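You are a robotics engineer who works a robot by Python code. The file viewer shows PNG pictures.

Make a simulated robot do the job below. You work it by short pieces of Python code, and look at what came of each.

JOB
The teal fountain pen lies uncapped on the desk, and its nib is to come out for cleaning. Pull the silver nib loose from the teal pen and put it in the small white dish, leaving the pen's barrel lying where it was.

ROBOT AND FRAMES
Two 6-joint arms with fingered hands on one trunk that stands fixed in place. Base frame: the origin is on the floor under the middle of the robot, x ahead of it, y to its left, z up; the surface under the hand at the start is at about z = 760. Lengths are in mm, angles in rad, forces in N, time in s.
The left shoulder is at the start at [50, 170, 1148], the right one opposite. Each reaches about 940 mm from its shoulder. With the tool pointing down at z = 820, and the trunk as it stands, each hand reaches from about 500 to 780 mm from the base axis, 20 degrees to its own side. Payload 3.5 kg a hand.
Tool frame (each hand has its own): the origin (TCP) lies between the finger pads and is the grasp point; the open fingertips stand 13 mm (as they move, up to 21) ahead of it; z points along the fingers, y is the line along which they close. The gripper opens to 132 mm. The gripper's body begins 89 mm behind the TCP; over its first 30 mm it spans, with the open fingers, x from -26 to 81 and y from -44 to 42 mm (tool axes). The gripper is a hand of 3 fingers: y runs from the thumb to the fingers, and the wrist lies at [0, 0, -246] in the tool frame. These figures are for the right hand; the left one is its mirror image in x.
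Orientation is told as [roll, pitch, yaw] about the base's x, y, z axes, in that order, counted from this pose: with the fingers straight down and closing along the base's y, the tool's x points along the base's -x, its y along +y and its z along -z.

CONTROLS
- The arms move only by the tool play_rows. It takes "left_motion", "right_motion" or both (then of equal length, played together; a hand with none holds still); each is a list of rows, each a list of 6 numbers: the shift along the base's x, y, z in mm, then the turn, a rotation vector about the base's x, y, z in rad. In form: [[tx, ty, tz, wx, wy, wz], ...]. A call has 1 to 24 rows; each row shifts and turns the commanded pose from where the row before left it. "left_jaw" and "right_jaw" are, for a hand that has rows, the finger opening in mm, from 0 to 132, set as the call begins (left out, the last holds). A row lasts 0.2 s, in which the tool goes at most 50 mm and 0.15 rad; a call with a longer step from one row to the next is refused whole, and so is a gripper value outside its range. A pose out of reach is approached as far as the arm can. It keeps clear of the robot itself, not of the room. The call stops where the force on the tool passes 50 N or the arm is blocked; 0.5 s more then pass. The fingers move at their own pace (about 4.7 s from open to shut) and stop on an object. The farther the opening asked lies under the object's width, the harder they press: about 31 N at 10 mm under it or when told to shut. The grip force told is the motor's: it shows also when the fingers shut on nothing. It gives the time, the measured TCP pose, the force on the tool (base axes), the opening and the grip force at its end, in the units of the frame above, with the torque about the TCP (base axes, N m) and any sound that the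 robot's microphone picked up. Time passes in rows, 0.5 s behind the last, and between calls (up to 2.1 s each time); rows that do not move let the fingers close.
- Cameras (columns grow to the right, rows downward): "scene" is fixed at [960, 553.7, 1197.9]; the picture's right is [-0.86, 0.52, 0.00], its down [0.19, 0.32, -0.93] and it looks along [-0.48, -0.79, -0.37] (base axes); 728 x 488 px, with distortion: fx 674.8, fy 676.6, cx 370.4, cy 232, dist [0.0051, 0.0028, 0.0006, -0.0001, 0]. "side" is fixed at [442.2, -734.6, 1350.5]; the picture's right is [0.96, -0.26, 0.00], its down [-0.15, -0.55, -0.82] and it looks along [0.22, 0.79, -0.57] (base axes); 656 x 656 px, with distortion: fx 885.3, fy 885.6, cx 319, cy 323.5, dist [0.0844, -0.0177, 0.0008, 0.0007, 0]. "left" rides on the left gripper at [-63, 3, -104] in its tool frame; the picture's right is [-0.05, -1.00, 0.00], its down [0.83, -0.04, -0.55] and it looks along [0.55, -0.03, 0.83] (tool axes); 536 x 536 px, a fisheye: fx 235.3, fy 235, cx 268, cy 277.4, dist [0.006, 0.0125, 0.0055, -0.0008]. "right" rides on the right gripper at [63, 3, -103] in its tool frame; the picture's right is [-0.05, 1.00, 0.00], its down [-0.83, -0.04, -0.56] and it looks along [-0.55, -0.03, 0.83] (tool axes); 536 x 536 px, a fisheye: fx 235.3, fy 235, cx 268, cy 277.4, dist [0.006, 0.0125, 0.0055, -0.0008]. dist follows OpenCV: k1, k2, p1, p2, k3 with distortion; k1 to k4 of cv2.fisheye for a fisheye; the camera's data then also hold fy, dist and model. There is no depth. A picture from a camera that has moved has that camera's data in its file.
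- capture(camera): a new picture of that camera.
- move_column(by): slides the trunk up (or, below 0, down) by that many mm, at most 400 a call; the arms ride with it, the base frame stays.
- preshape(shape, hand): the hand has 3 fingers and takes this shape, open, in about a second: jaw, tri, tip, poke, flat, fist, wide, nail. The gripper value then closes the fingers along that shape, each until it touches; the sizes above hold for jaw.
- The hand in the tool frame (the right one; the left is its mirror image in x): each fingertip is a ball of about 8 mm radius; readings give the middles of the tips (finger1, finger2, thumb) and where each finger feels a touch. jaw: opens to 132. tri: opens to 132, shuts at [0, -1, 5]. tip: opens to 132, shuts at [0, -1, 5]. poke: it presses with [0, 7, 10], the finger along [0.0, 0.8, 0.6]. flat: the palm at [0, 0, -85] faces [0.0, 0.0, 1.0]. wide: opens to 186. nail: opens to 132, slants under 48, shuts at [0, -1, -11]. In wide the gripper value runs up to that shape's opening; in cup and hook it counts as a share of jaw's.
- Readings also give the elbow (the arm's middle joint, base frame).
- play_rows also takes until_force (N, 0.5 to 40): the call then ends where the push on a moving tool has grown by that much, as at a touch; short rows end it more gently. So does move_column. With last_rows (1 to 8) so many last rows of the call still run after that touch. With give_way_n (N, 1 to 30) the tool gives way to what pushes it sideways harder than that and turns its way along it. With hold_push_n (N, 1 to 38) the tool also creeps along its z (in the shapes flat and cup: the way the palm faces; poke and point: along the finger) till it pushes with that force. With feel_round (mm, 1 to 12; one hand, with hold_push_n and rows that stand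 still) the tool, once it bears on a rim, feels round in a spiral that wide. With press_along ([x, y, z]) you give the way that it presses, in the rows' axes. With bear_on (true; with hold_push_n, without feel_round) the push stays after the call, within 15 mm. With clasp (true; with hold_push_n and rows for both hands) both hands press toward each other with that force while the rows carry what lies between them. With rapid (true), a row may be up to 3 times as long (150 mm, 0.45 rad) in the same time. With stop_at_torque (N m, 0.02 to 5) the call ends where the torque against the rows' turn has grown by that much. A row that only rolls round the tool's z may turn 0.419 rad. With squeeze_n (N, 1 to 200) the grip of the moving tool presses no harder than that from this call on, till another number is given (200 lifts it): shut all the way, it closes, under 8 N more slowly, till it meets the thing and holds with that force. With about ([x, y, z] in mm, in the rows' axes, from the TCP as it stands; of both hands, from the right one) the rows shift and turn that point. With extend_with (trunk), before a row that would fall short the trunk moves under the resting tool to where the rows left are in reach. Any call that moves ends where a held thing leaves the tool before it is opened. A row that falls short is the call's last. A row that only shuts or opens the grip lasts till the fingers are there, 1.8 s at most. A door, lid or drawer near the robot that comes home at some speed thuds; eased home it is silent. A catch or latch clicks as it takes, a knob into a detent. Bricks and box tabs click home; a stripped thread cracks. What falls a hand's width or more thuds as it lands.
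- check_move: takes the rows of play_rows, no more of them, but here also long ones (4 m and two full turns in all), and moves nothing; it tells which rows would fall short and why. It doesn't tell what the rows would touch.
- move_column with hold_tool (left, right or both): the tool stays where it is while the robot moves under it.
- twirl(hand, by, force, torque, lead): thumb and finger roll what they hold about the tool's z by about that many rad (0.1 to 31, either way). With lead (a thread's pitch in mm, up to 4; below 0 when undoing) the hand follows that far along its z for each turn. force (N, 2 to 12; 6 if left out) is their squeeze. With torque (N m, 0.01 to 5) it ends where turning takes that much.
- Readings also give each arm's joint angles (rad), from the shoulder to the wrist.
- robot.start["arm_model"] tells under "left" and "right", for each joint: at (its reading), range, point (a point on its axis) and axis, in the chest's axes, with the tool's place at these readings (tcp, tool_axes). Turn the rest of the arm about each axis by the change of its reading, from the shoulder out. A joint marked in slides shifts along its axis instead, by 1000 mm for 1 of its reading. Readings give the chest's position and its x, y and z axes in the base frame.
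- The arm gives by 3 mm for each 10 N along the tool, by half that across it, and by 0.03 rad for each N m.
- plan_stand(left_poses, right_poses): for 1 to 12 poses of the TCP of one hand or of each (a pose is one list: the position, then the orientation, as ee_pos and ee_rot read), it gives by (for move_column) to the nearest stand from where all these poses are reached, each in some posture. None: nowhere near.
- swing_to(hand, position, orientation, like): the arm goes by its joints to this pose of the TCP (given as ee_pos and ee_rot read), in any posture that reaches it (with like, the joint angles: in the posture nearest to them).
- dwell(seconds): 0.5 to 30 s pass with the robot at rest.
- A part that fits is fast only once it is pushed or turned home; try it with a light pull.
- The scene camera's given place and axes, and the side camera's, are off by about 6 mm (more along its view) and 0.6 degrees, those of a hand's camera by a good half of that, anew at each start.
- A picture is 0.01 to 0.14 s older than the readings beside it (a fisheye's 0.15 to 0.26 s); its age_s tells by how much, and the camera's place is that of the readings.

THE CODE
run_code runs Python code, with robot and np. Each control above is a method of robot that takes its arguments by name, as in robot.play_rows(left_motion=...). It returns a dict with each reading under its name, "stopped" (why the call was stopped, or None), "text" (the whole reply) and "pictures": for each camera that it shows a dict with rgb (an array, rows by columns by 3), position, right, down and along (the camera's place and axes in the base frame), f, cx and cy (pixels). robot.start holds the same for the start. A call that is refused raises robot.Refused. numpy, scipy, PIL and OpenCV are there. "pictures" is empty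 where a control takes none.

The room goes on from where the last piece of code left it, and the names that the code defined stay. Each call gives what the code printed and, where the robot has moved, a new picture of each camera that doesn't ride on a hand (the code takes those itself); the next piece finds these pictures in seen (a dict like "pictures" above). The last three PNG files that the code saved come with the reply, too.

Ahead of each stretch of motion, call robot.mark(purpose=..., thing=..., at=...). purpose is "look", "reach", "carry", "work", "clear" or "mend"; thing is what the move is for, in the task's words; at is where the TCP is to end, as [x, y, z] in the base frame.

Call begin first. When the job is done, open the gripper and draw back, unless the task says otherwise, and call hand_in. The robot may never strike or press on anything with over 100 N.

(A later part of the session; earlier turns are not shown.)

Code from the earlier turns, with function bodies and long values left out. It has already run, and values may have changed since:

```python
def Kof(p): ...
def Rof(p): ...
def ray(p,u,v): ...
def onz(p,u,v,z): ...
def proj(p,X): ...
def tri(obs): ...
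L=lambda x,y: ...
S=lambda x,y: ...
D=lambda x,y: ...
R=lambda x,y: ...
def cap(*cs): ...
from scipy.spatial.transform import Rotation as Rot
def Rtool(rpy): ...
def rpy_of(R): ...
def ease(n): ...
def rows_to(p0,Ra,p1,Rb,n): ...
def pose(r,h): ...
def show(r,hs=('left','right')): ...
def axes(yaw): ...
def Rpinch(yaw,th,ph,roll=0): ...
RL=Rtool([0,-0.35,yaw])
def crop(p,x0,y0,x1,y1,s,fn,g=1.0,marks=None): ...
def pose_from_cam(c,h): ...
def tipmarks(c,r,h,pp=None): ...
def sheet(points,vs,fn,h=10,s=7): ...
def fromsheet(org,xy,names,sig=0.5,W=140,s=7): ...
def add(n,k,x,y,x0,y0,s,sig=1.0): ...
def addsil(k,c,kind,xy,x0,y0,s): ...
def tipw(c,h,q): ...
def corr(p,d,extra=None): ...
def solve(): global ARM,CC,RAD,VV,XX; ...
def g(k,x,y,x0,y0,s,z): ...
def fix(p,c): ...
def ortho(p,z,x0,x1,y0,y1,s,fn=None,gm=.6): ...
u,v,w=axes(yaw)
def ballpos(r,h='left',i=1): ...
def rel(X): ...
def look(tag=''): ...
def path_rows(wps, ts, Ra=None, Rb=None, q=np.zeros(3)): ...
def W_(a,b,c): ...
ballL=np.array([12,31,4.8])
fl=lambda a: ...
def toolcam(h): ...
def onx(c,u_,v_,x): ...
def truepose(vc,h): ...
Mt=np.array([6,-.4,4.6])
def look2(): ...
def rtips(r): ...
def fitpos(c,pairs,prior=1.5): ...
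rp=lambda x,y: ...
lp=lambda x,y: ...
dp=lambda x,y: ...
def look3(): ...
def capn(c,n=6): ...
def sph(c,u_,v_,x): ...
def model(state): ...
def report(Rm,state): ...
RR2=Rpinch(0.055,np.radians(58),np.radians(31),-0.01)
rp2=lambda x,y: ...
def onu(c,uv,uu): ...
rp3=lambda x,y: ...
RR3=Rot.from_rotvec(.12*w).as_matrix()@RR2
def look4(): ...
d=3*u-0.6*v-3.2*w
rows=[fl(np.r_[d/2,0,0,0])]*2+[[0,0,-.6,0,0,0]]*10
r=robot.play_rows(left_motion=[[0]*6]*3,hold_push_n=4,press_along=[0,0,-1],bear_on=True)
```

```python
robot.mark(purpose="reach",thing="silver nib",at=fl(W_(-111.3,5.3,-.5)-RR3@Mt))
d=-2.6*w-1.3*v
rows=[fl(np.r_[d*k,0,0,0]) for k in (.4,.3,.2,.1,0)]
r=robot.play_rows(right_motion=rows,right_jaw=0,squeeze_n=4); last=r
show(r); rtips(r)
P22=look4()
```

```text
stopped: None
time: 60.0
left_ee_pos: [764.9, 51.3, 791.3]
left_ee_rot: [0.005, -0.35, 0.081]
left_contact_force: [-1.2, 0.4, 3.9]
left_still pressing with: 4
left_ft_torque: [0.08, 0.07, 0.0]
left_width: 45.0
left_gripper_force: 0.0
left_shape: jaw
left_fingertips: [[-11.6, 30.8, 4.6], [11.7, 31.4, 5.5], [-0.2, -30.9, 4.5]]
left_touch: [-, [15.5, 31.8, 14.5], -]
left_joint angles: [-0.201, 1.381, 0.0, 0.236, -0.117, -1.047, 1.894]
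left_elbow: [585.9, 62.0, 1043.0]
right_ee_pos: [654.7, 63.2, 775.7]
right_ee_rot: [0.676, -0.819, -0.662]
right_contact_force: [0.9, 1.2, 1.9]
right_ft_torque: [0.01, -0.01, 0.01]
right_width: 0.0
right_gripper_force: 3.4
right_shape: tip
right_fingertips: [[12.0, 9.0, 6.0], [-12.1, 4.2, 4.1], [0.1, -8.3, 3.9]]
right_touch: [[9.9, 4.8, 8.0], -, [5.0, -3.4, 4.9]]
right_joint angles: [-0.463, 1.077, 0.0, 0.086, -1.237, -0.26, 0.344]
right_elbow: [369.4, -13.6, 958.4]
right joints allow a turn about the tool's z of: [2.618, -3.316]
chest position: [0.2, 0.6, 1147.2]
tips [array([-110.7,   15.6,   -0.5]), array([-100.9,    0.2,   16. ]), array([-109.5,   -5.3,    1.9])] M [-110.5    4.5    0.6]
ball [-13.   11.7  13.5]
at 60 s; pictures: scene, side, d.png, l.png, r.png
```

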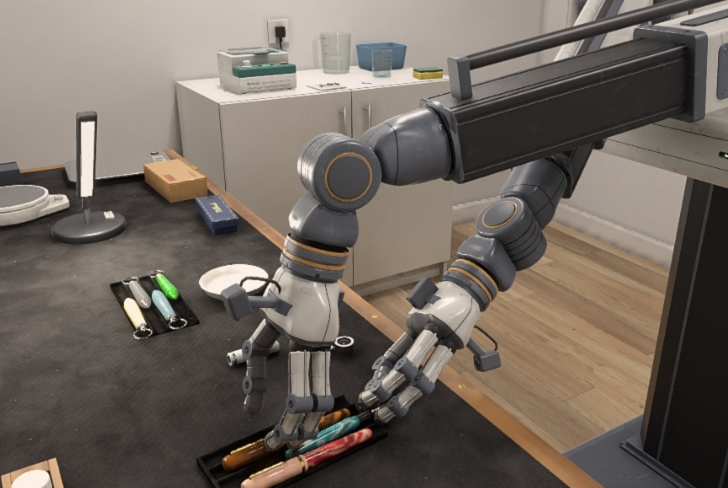

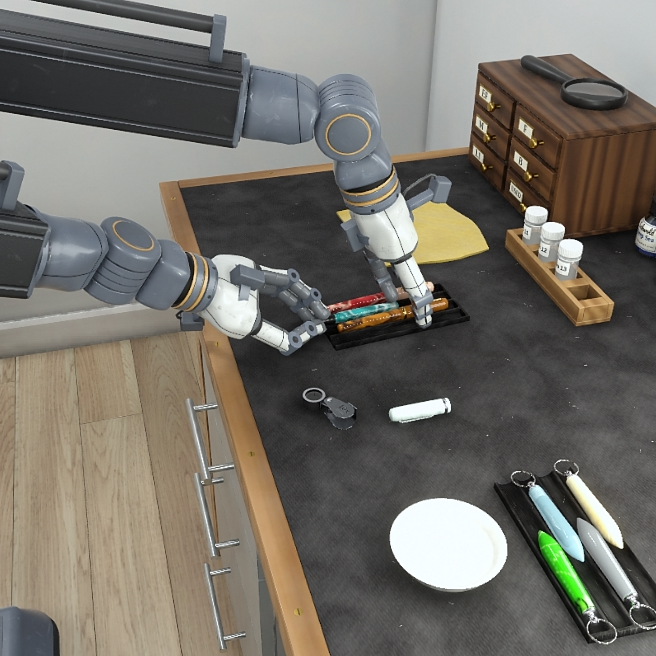

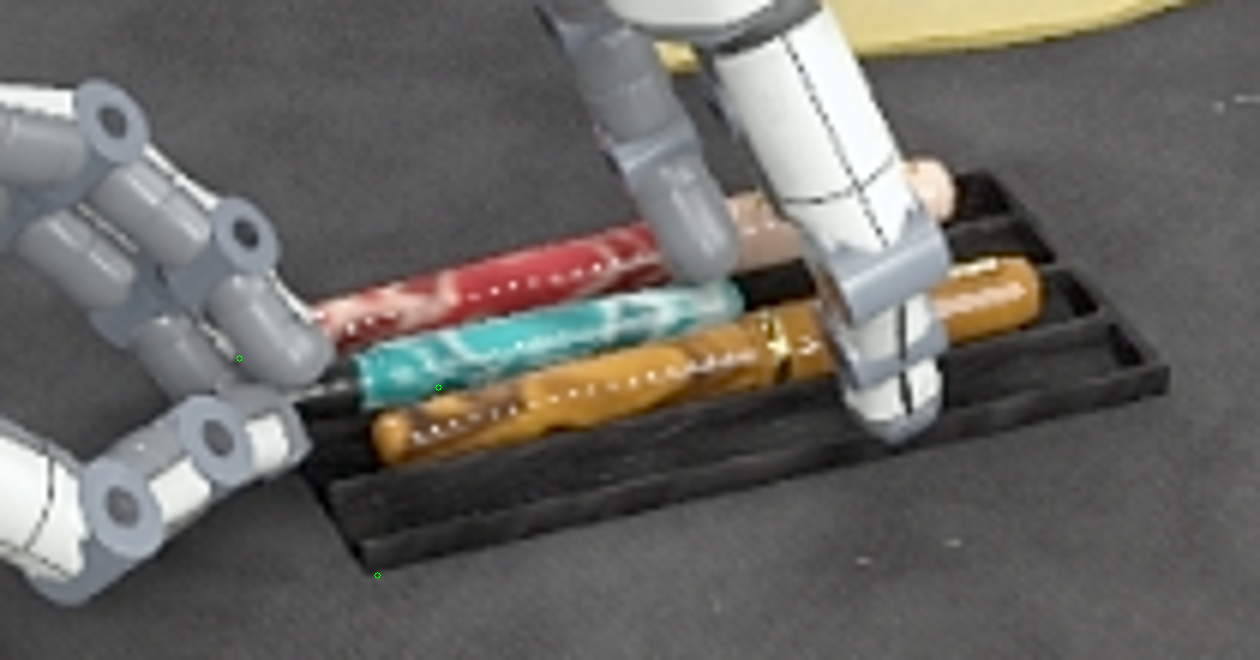

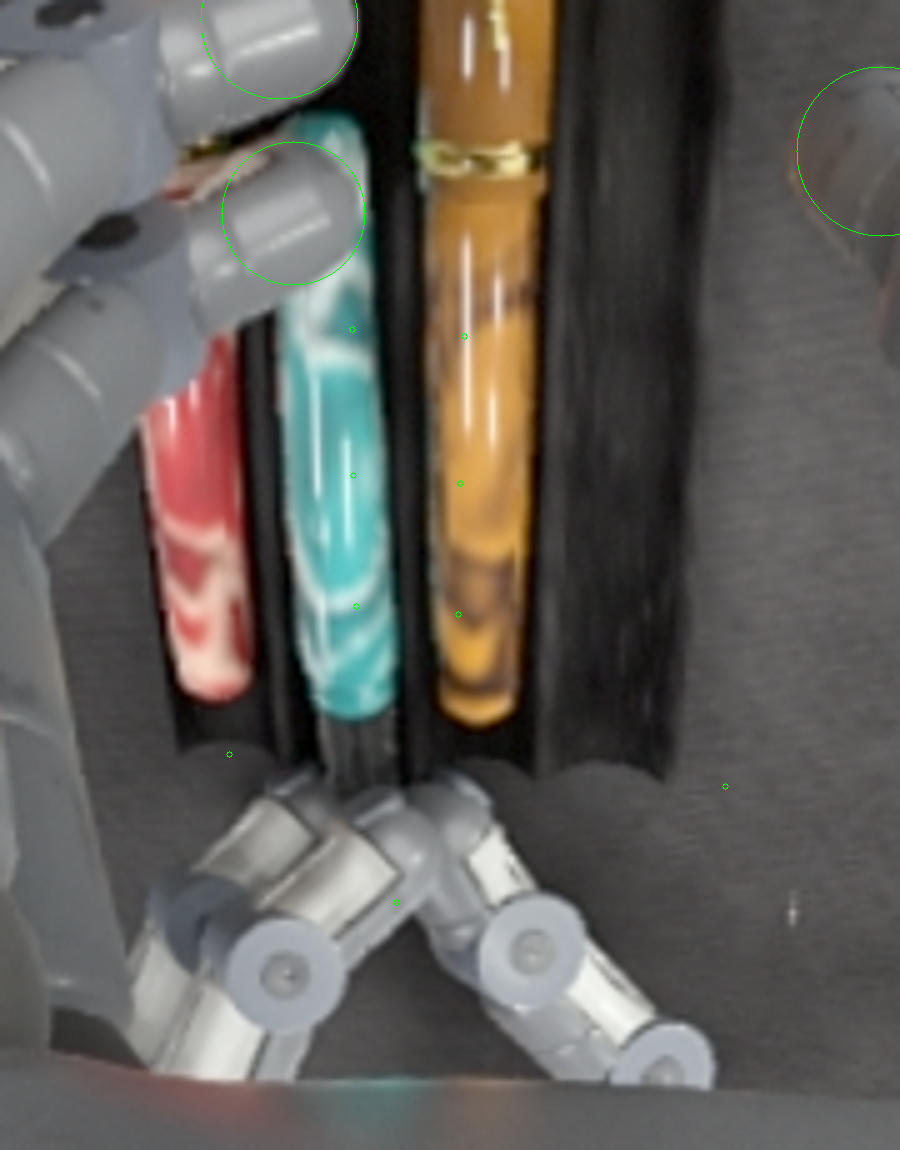

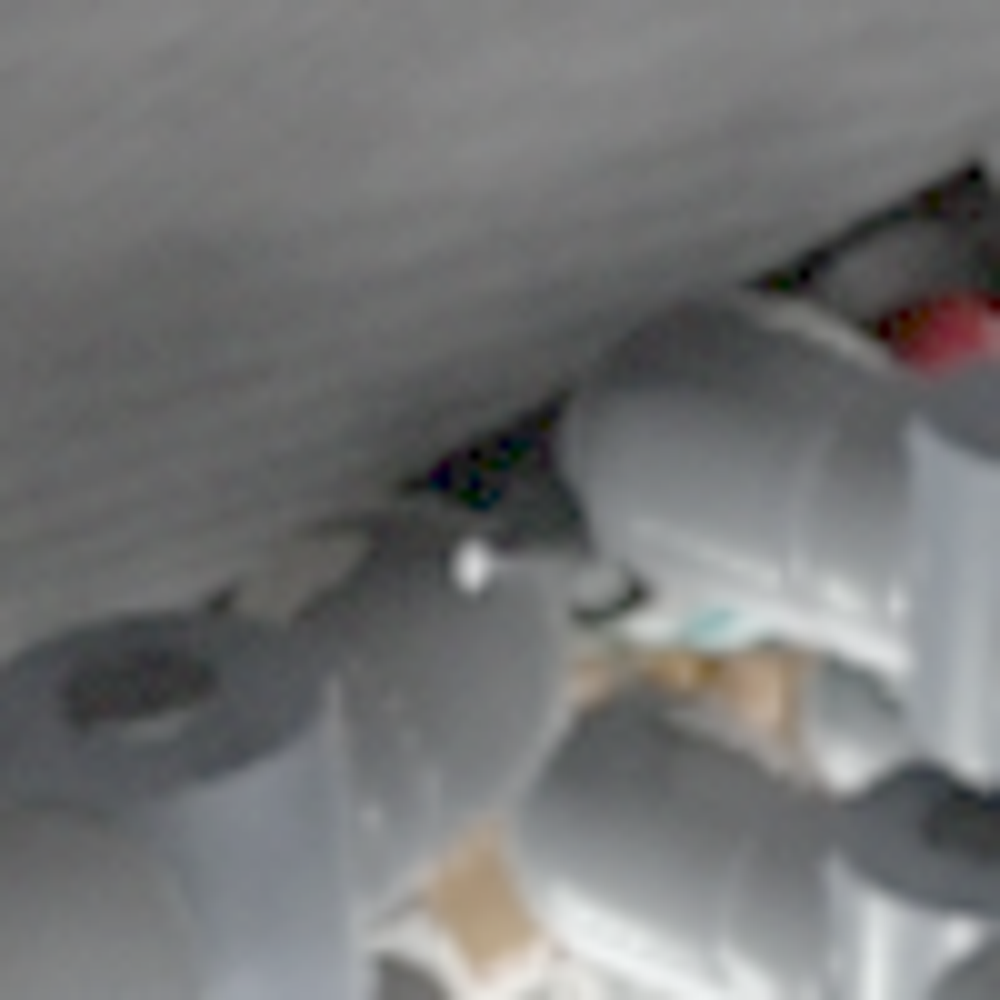

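```python
robot.mark(purpose="work",thing="teal pen's barrel",at=last['left_ee_pos'])
r=robot.play_rows(left_motion=[[0]*6]*3,hold_push_n=9,press_along=[0,0,-1],bear_on=True); last=r
print(r['left_contact_force'],r['left_fingertips'],r.get('left_touch'),r['right_fingertips'],r.get('right_touch'))
assert abs(r['left_fingertips'][1][1]-30.7)<2
pd=-u-0.04*v+0.015*w
pR=np.array(last['right_ee_pos'])
robot.mark(purpose="work",thing="silver nib",at=fl(pR+24*pd))
rows=[fl(np.r_[.6*w,0,0,0])]*2+[fl(np.r_[pd*k,0,0,0]) for k in (1,1.5,2,2.5,3,3,3,3,3,2)]
r=robot.play_rows(right_motion=rows,right_jaw=0,squeeze_n=11); last=r
show(r); rtips(r)
P23=look4()
crop(P23['scene'],340,365,440,440,11,'d.png',.55)
```

```text
[-0.3, 0.5, 8.5] [[-11.6, 30.8, 4.6], [12.1, 31.0, 4.7], [-0.2, -30.9, 4.5]] [None, [16.2, 30.3, 14.1], None] [[12.0, 9.0, 6.0], [-12.1, 4.2, 4.1], [0.6, -7.0, 3.6]] [[11.1, 4.9, 9.1], None, [3.3, -2.5, 4.8]]
stopped: None
time: 63.7
left_ee_pos: [765.3, 50.4, 791.0]
left_ee_rot: [0.009, -0.352, 0.08]
left_contact_force: [0.7, 0.1, 8.7]
left_still pressing with: 9
left_ft_torque: [0.21, 0.08, -0.03]
left_width: 45.4
left_gripper_force: 0.0
left_shape: jaw
left_fingertips: [[-11.6, 30.8, 4.6], [12.1, 31.0, 4.7], [-0.2, -30.9, 4.5]]
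left_touch: [-, [16.8, 30.1, 14.1], -]
left_joint angles: [-0.201, 1.379, 0.0, 0.236, -0.12, -1.047, 1.894]
left_elbow: [583.3, 63.2, 1043.3]
right_ee_pos: [630.5, 61.6, 779.1]
right_ee_rot: [0.678, -0.82, -0.661]
right_contact_force: [1.0, 0.0, 4.8]
right_ft_torque: [0.05, 0.01, -0.01]
right_width: 0.0
right_gripper_force: 11.7
right_shape: tip
right_fingertips: [[11.7, 0.6, 3.7], [-11.4, 2.6, 4.8], [0.2, -2.1, 3.3]]
right_joint angles: [-0.482, 1.059, 0.0, 0.065, -1.316, -0.271, 0.433]
right_elbow: [348.0, -13.2, 959.5]
right joints allow a turn about the tool's z of: [2.618, -3.491]
chest position: [-0.1, -0.9, 1146.5]
heard: pop
tips [array([-138.2,    8. ,    0.7]), array([-125.2,   -0.7,   17.9]), array([-133.2,    0.3,    8.2])] M [-134.8    4.6    4. ]
ball [-12.3  12.5  13.8]
at 64 s; pictures: scene, side, l.png, r.png, d.png
```

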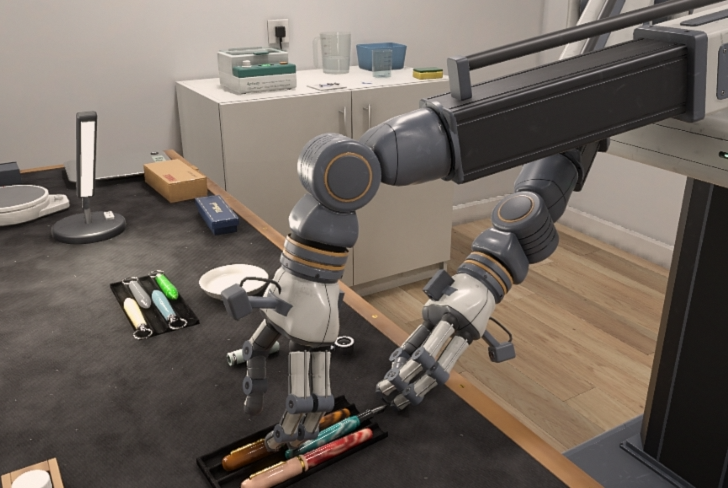

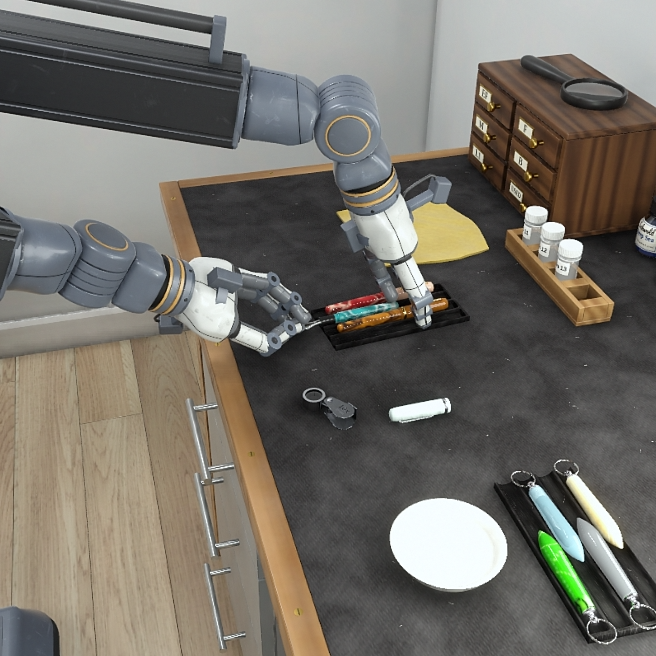

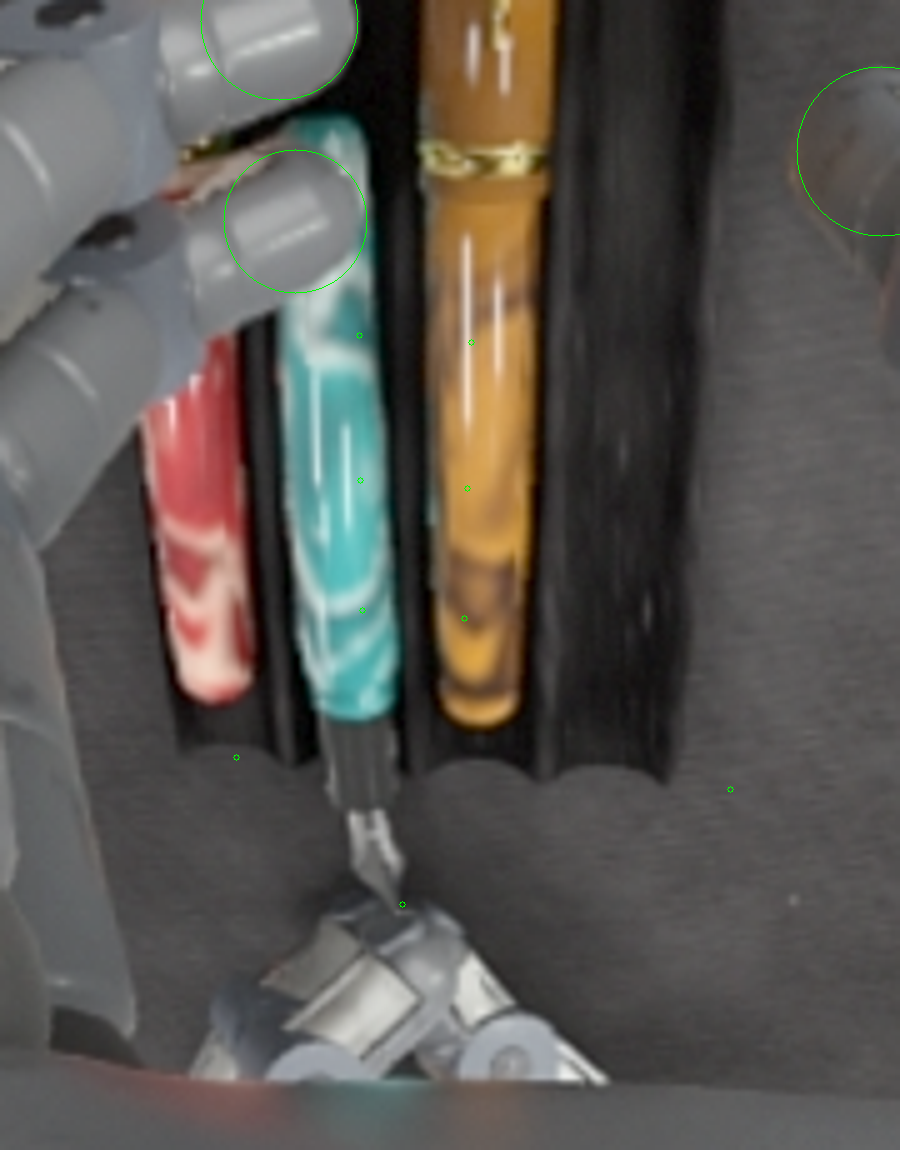

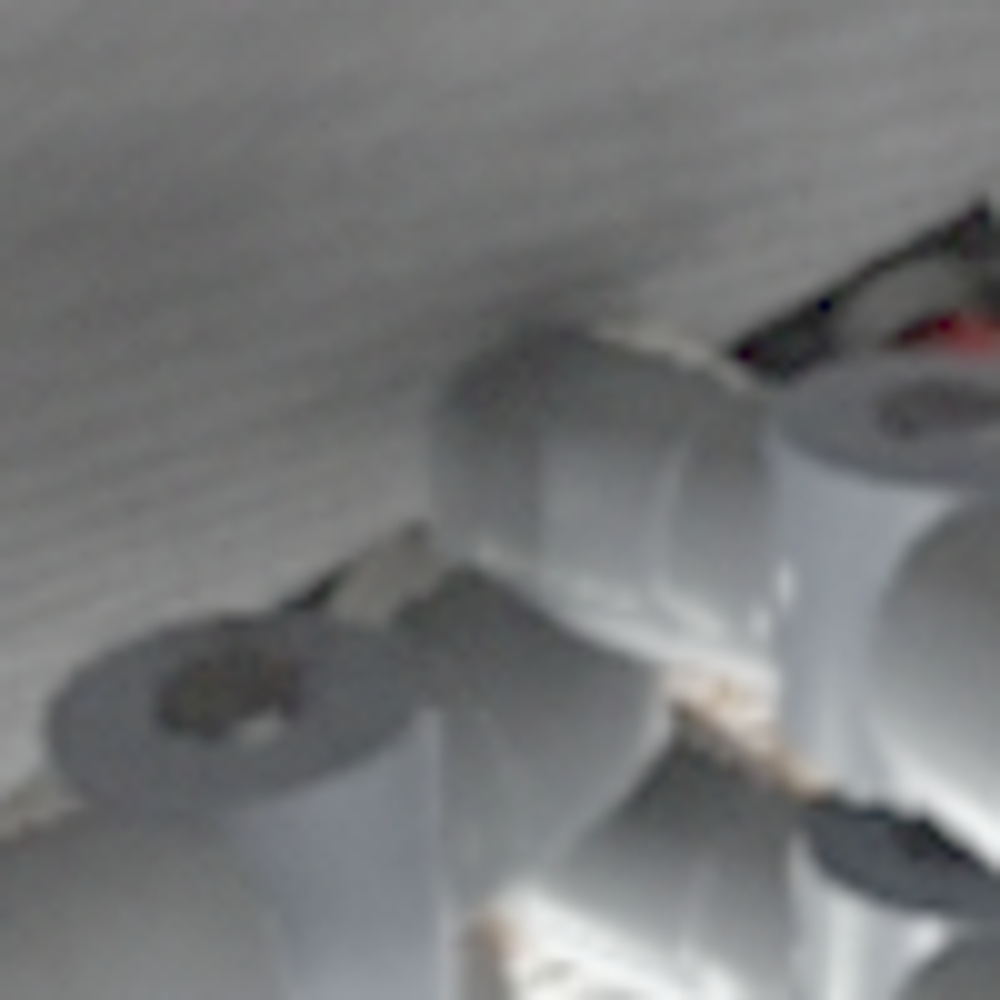

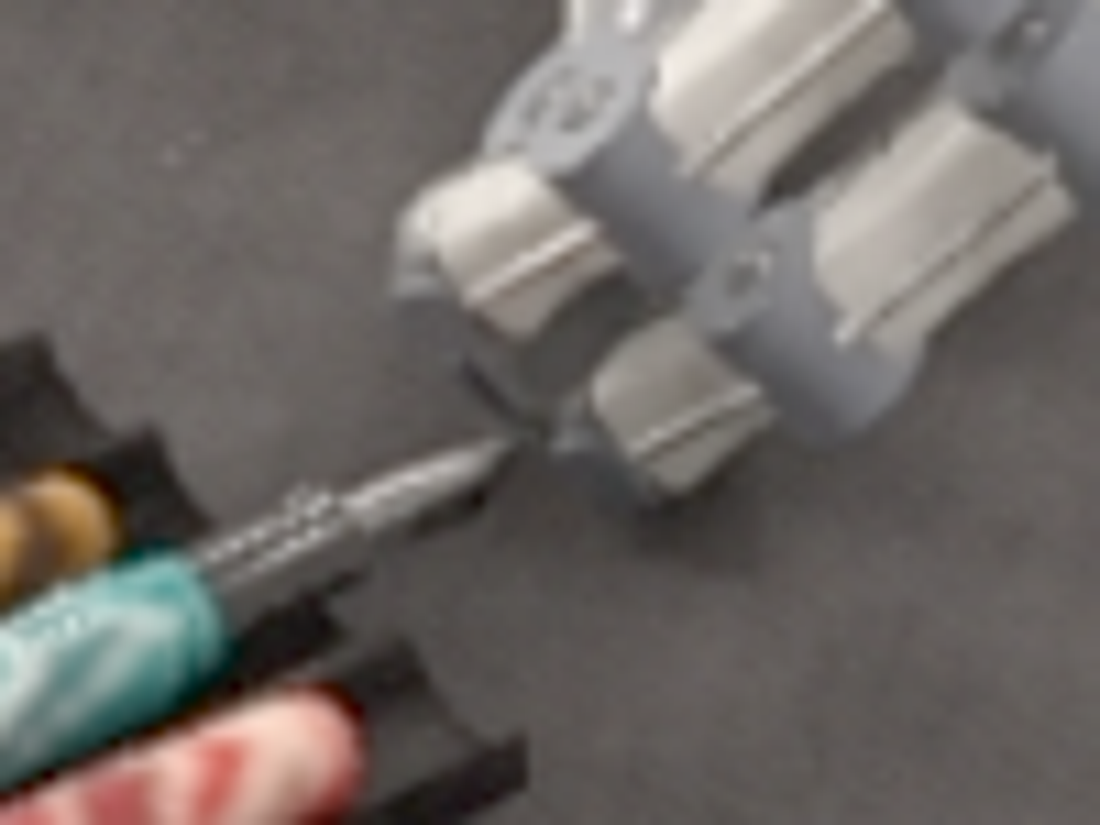

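```python
A={c:capn(c) for c in ('left','scene','side')}
cL=fitpos(fix(A['left'],'left'),[(W_(-103.4,37.5,-3.7),lp(179,757)),(W_(-101.5,-38.3,-3.7),lp(668,785))])
ax=[W_(s,7.6+(s+102)*.04,-.2) for s in (-85,-102.3,-112,-126)]
crop(A['left'],200,370,250,425,18,'l.png',.55,[tuple(q) for q in proj(cL,ax)])
crop(A['scene'],350,395,400,430,20,'s.png',.55,[tuple(q) for q in proj(VV['S'],ax)])
crop(A['side'],292,305,342,340,20,'d.png',.55,[tuple(q) for q in proj(VV['D'],ax)])
```

```text
fit [ 0.1 -0.4 -0.1] [ 0.1 -0.2  0.1  0.2  0.1 -0.2 -0.1]
at 64 s; pictures: l.png, s.png, d.png
```

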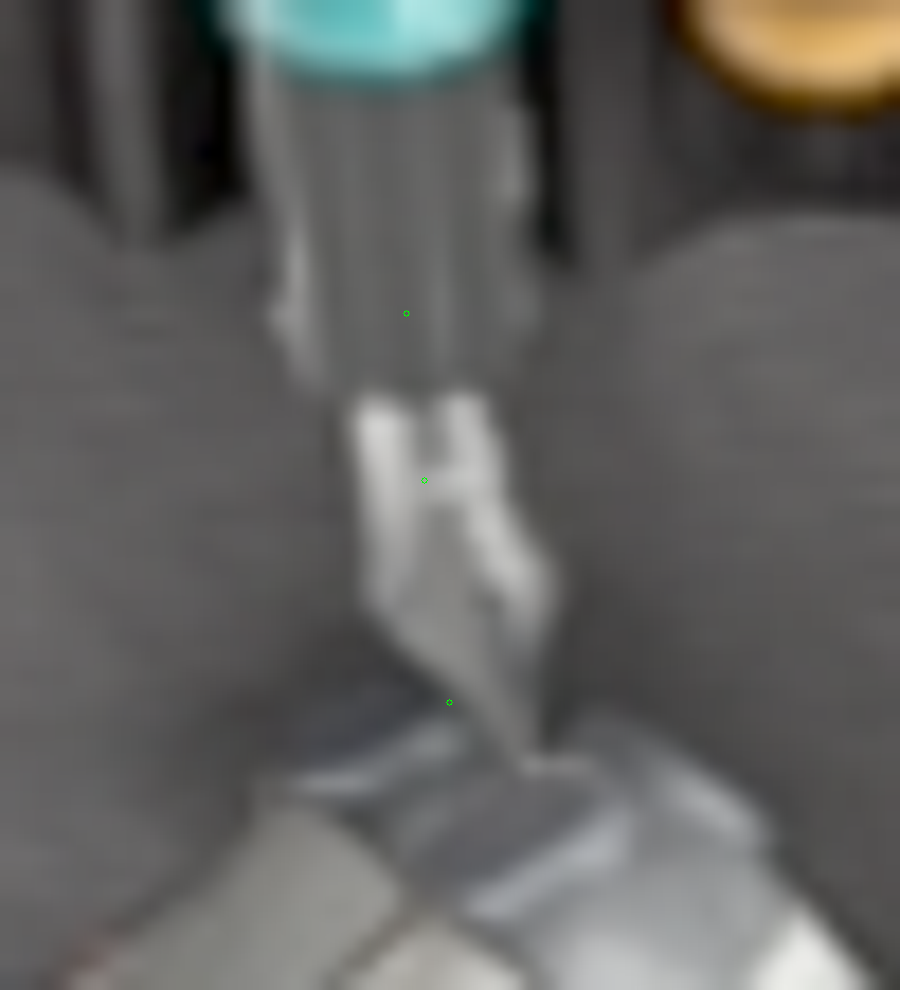

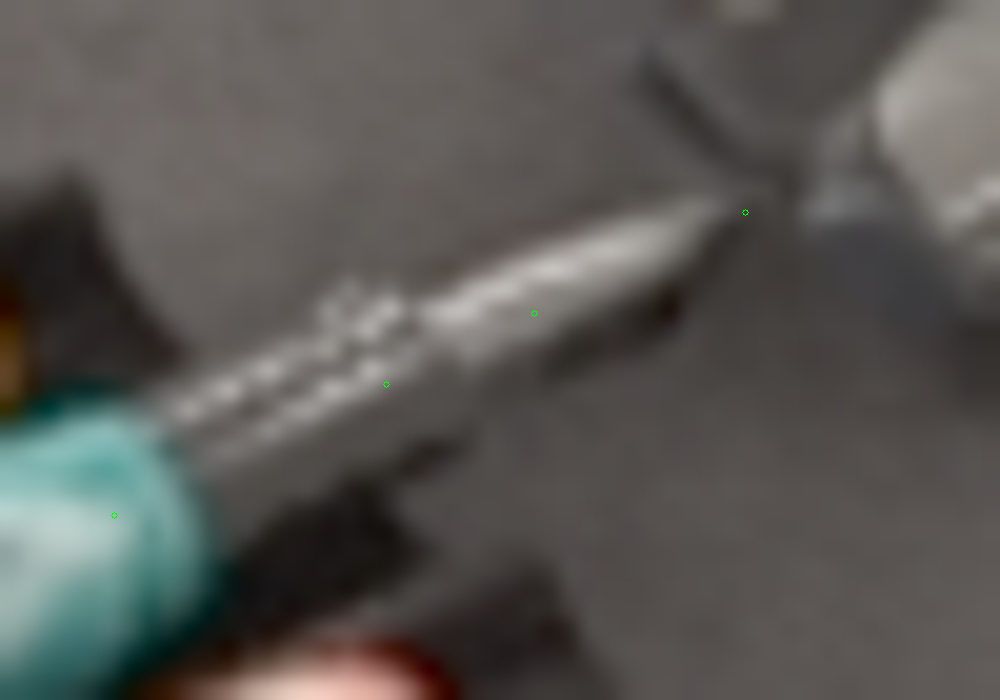

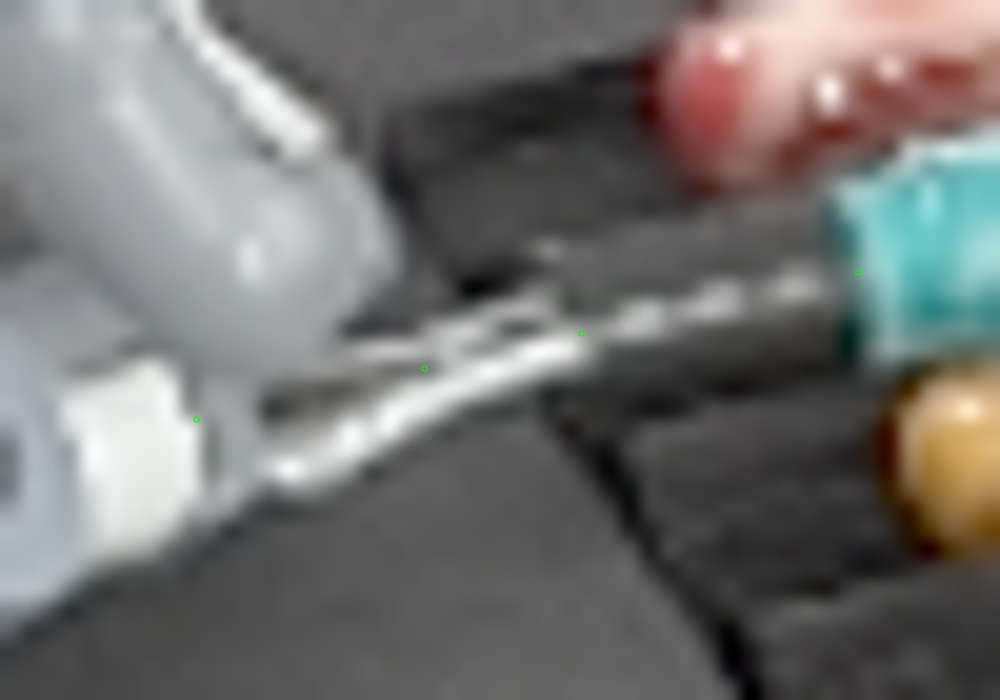

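```python
rows=path_rows([W_(-135.3,4,1.3),W_(-135.5,4,7),W_(-131,4.2,10.5),W_(-117,5.3,8.5),W_(-111.5,5.8,4.3)],[0,1,3,6,9],RR3,RR3,Mt)
robot.mark(purpose="mend",thing="silver nib",at=fl(W_(-111.5,5.2,-.3)-RR3@Mt))
r=robot.play_rows(right_motion=rows,right_jaw=12); last=r
show(r); rtips(r)
P24=look4()
```

```text
stopped: None
time: 66.5
left_ee_pos: [765.5, 50.4, 790.5]
left_ee_rot: [0.007, -0.352, 0.08]
left_contact_force: [-0.2, -0.9, 8.0]
left_still pressing with: 9
left_ft_torque: [0.28, 0.12, 0.01]
left_width: 45.7
left_gripper_force: 0.0
left_shape: jaw
left_fingertips: [[-11.6, 30.8, 4.6], [12.1, 31.0, 4.7], [-0.2, -30.9, 4.5]]
left_touch: [-, [16.0, 30.6, 13.9], -]
left_joint angles: [-0.201, 1.379, 0.0, 0.236, -0.12, -1.047, 1.894]
left_elbow: [583.3, 63.2, 1043.3]
right_ee_pos: [653.1, 63.8, 780.2]
right_ee_rot: [0.675, -0.82, -0.661]
right_contact_force: [-1.1, 0.2, -0.7]
right_ft_torque: [0.01, 0.03, -0.02]
right_width: 12.3
right_gripper_force: 0.0
right_shape: tip
right_fingertips: [[11.7, 14.3, 4.1], [-12.0, 13.7, 5.3], [-0.6, -15.6, 3.6]]
right_joint angles: [-0.463, 1.084, 0.0, 0.084, -1.215, -0.264, 0.319]
right_elbow: [369.2, -11.9, 958.9]
right joints allow a turn about the tool's z of: [2.618, -3.316]
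chest position: [0.2, -0.9, 1146.5]
tips [array([-112.7,   20.8,    7.4]), array([-99.8,   9.5,  23.9]), array([-112.3,  -11.4,    4. ])] M [-112.1    5.2    5.1]
ball [-12.1  12.5  13.3]
at 67 s; pictures: scene, side, d.png, l.png, r.png
```

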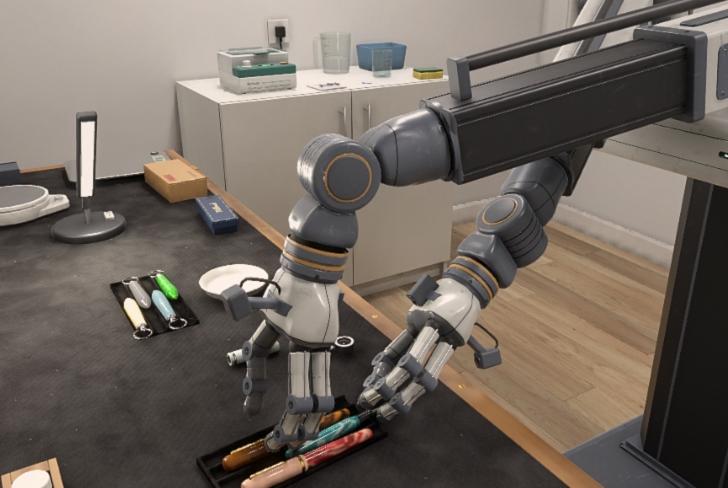

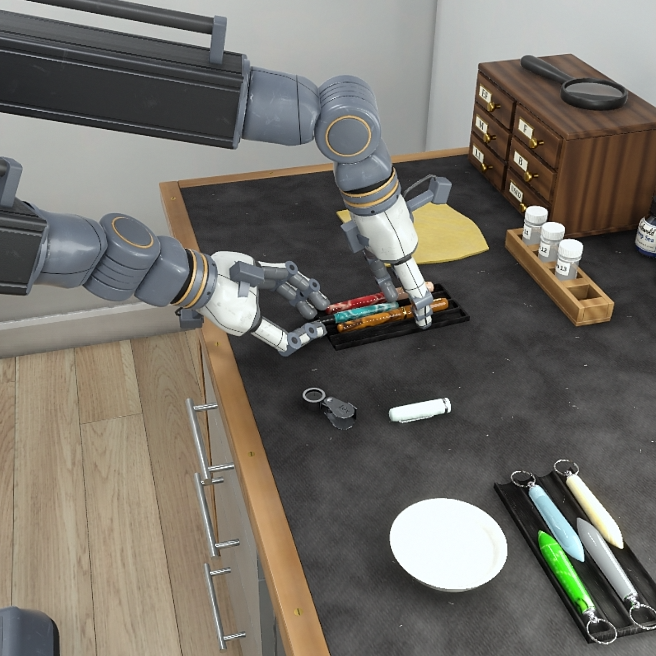

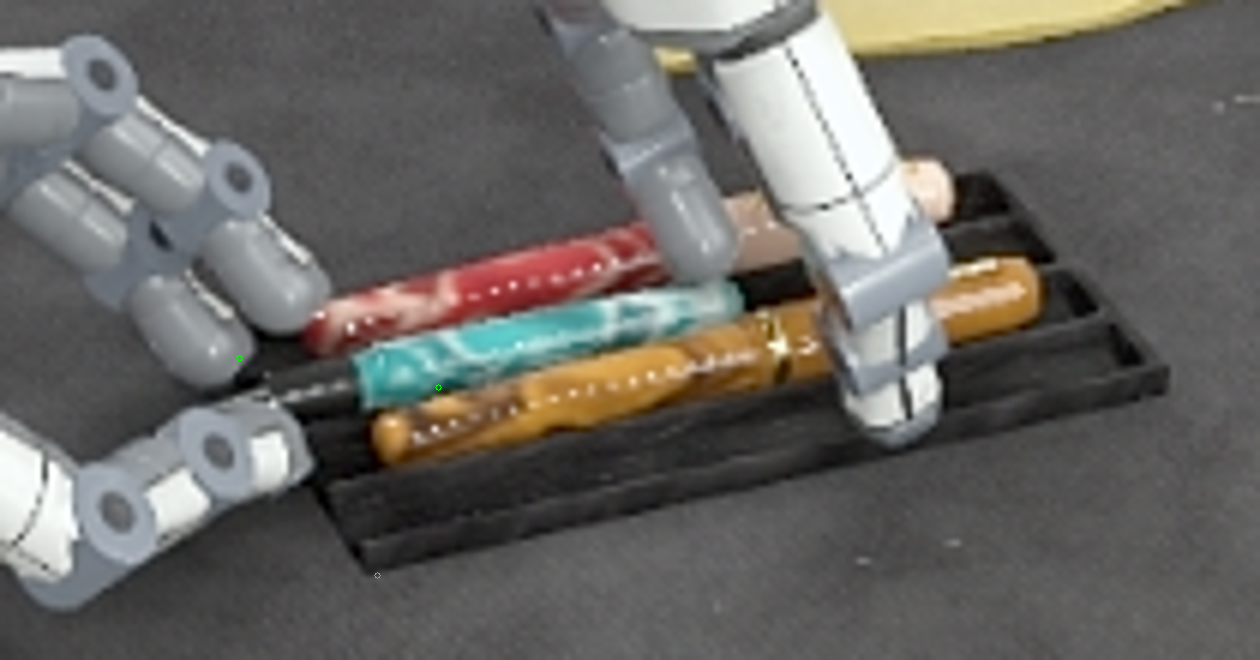

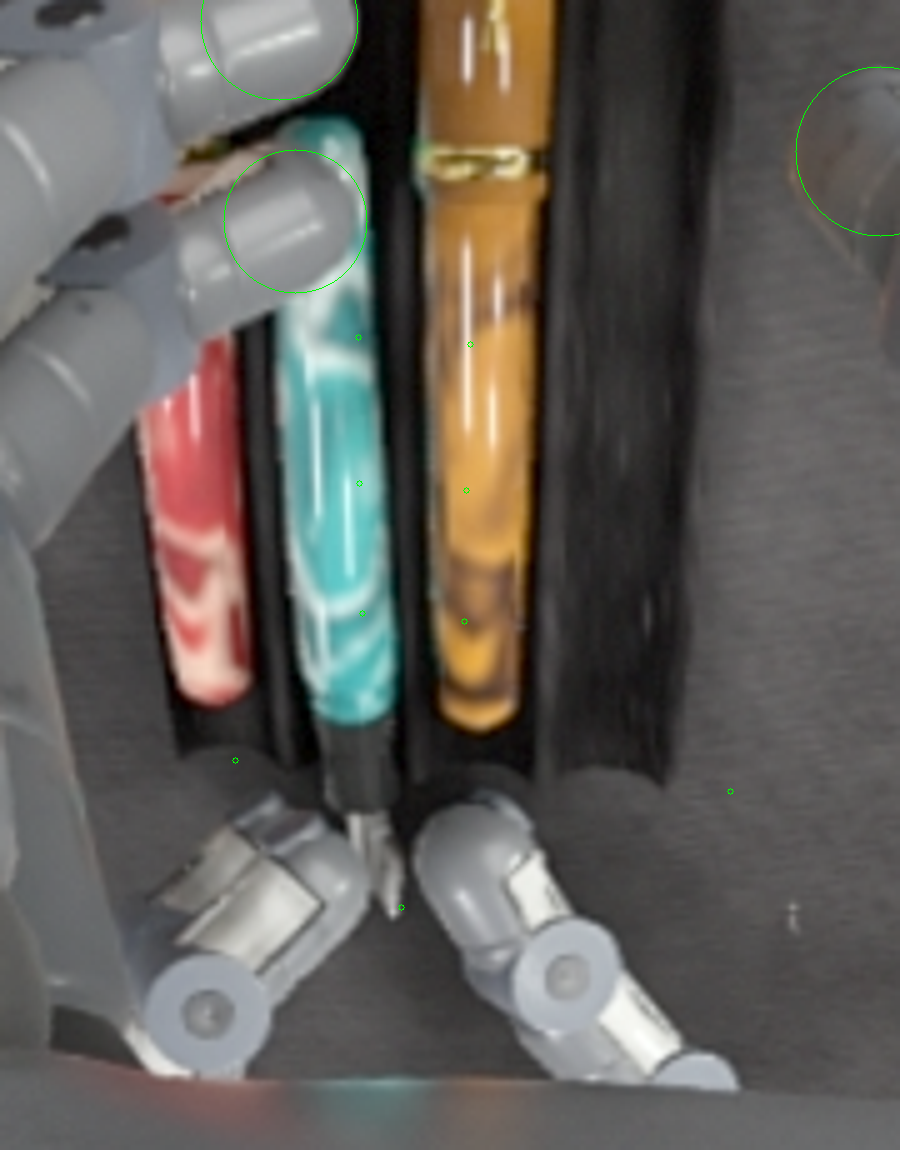

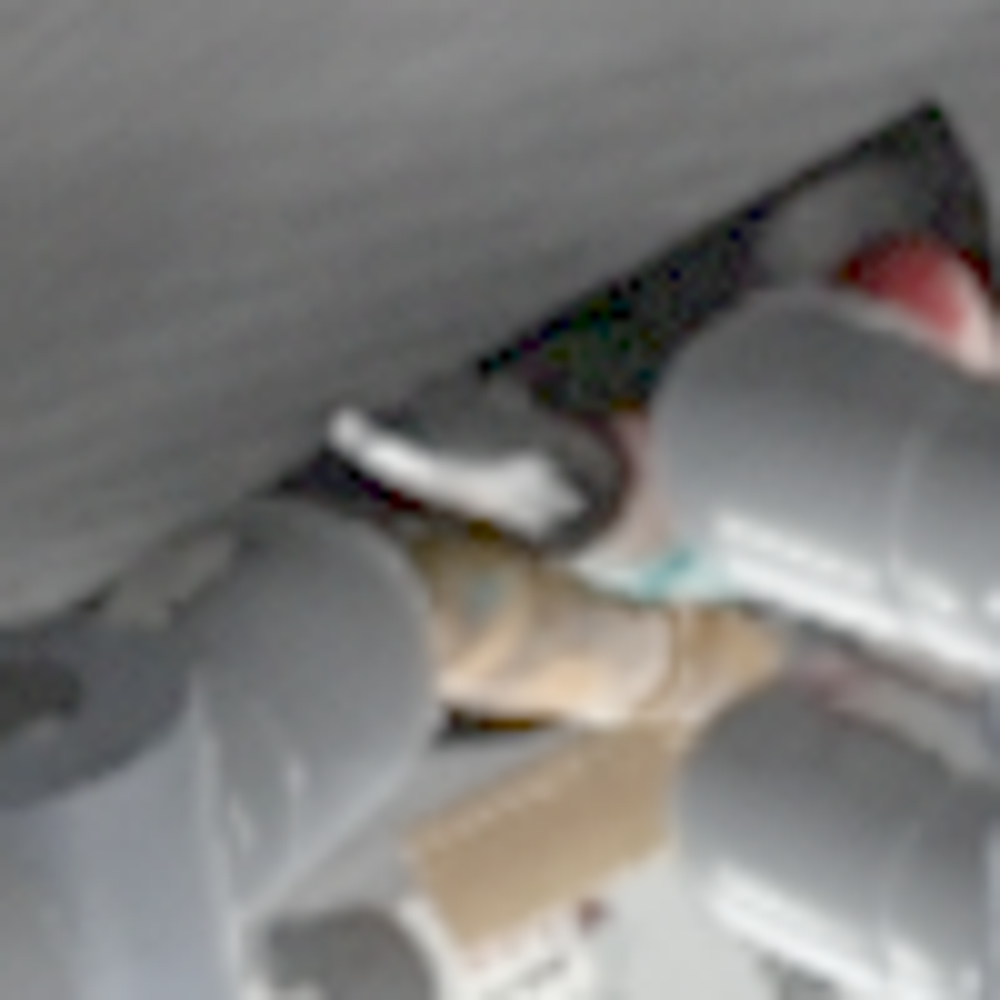

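```python
u2=np.array([np.cos(.115),np.sin(.115),0]); v2=np.cross(w,u2)
RR4=Rot.from_rotvec(.035*u2).as_matrix()@RR3
rows=path_rows([W_(-113,5.8,4.3),W_(-111.5,5.6,2.7)],[0,3],RR3,RR4,Mt)
r=robot.play_rows(right_motion=rows,right_jaw=8,squeeze_n=3); last=r
print(r['right_contact_force'],r['right_fingertips'],r.get('right_touch')); rtips(r)
d=-3.2*w-.3*v
rows=[fl(np.r_[d*k,0,0,0]) for k in (.35,.3,.2,.15,0,0)]
r=robot.play_rows(right_motion=rows,right_jaw=0,squeeze_n=3); last=r
show(r); rtips(r)
P25=look4()
```

```text
[0.4, -0.5, 0.1] [[12.8, 12.1, 5.3], [-12.2, 11.2, 4.5], [0.3, -13.0, 4.1]] None
tips [array([-111.7,   20. ,    3.8]), array([-99.9,   7.1,  21.7]), array([-110.9,   -8. ,    1.9])] M [-111.1    5.7    3.3]
stopped: None
time: 69.0
left_ee_pos: [765.2, 50.7, 791.1]
left_ee_rot: [0.009, -0.352, 0.08]
left_contact_force: [0.4, -0.2, 10.0]
left_mean force: [0.16, -0.73, 9.27]
left_still pressing with: 9
left_ft_torque: [0.27, 0.09, -0.01]
left_width: 45.0
left_gripper_force: 0.0
left_shape: jaw
left_fingertips: [[-11.6, 30.8, 4.6], [11.2, 30.3, 5.0], [-0.2, -30.9, 4.5]]
left_touch: [-, [16.8, 30.8, 14.0], -]
left_joint angles: [-0.201, 1.379, 0.0, 0.236, -0.12, -1.047, 1.894]
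left_elbow: [583.3, 63.2, 1043.3]
right_ee_pos: [654.5, 63.6, 776.7]
right_ee_rot: [0.713, -0.797, -0.688]
right_contact_force: [-0.6, 0.0, 3.0]
right_mean force: [-0.75, -0.4, 3.02]
right_ft_torque: [0.0, 0.04, -0.01]
right_width: 0.3
right_gripper_force: 2.7
right_shape: tip
right_fingertips: [[12.0, 8.8, 5.7], [-11.6, 5.8, 3.8], [0.9, -9.0, 3.4]]
right_touch: [[8.2, 2.7, 5.2], -, [3.0, -7.0, 11.3]]
right_joint angles: [-0.452, 1.075, 0.0, 0.086, -1.241, -0.234, 0.37]
right_elbow: [370.2, -14.0, 955.1]
right joints allow a turn about the tool's z of: [2.618, -3.316]
chest position: [-0.2, -1.0, 1146.5]
tips [array([-111.1,   16.1,    1. ]), array([-101.3,    2. ,   17.5]), array([-110.7,   -5. ,    2. ])] M [-110.7    5.1    1.7]
ball [-12.3  12.8  13.9]
at 69 s; pictures: scene, side, d.png, l.png, r.png
```

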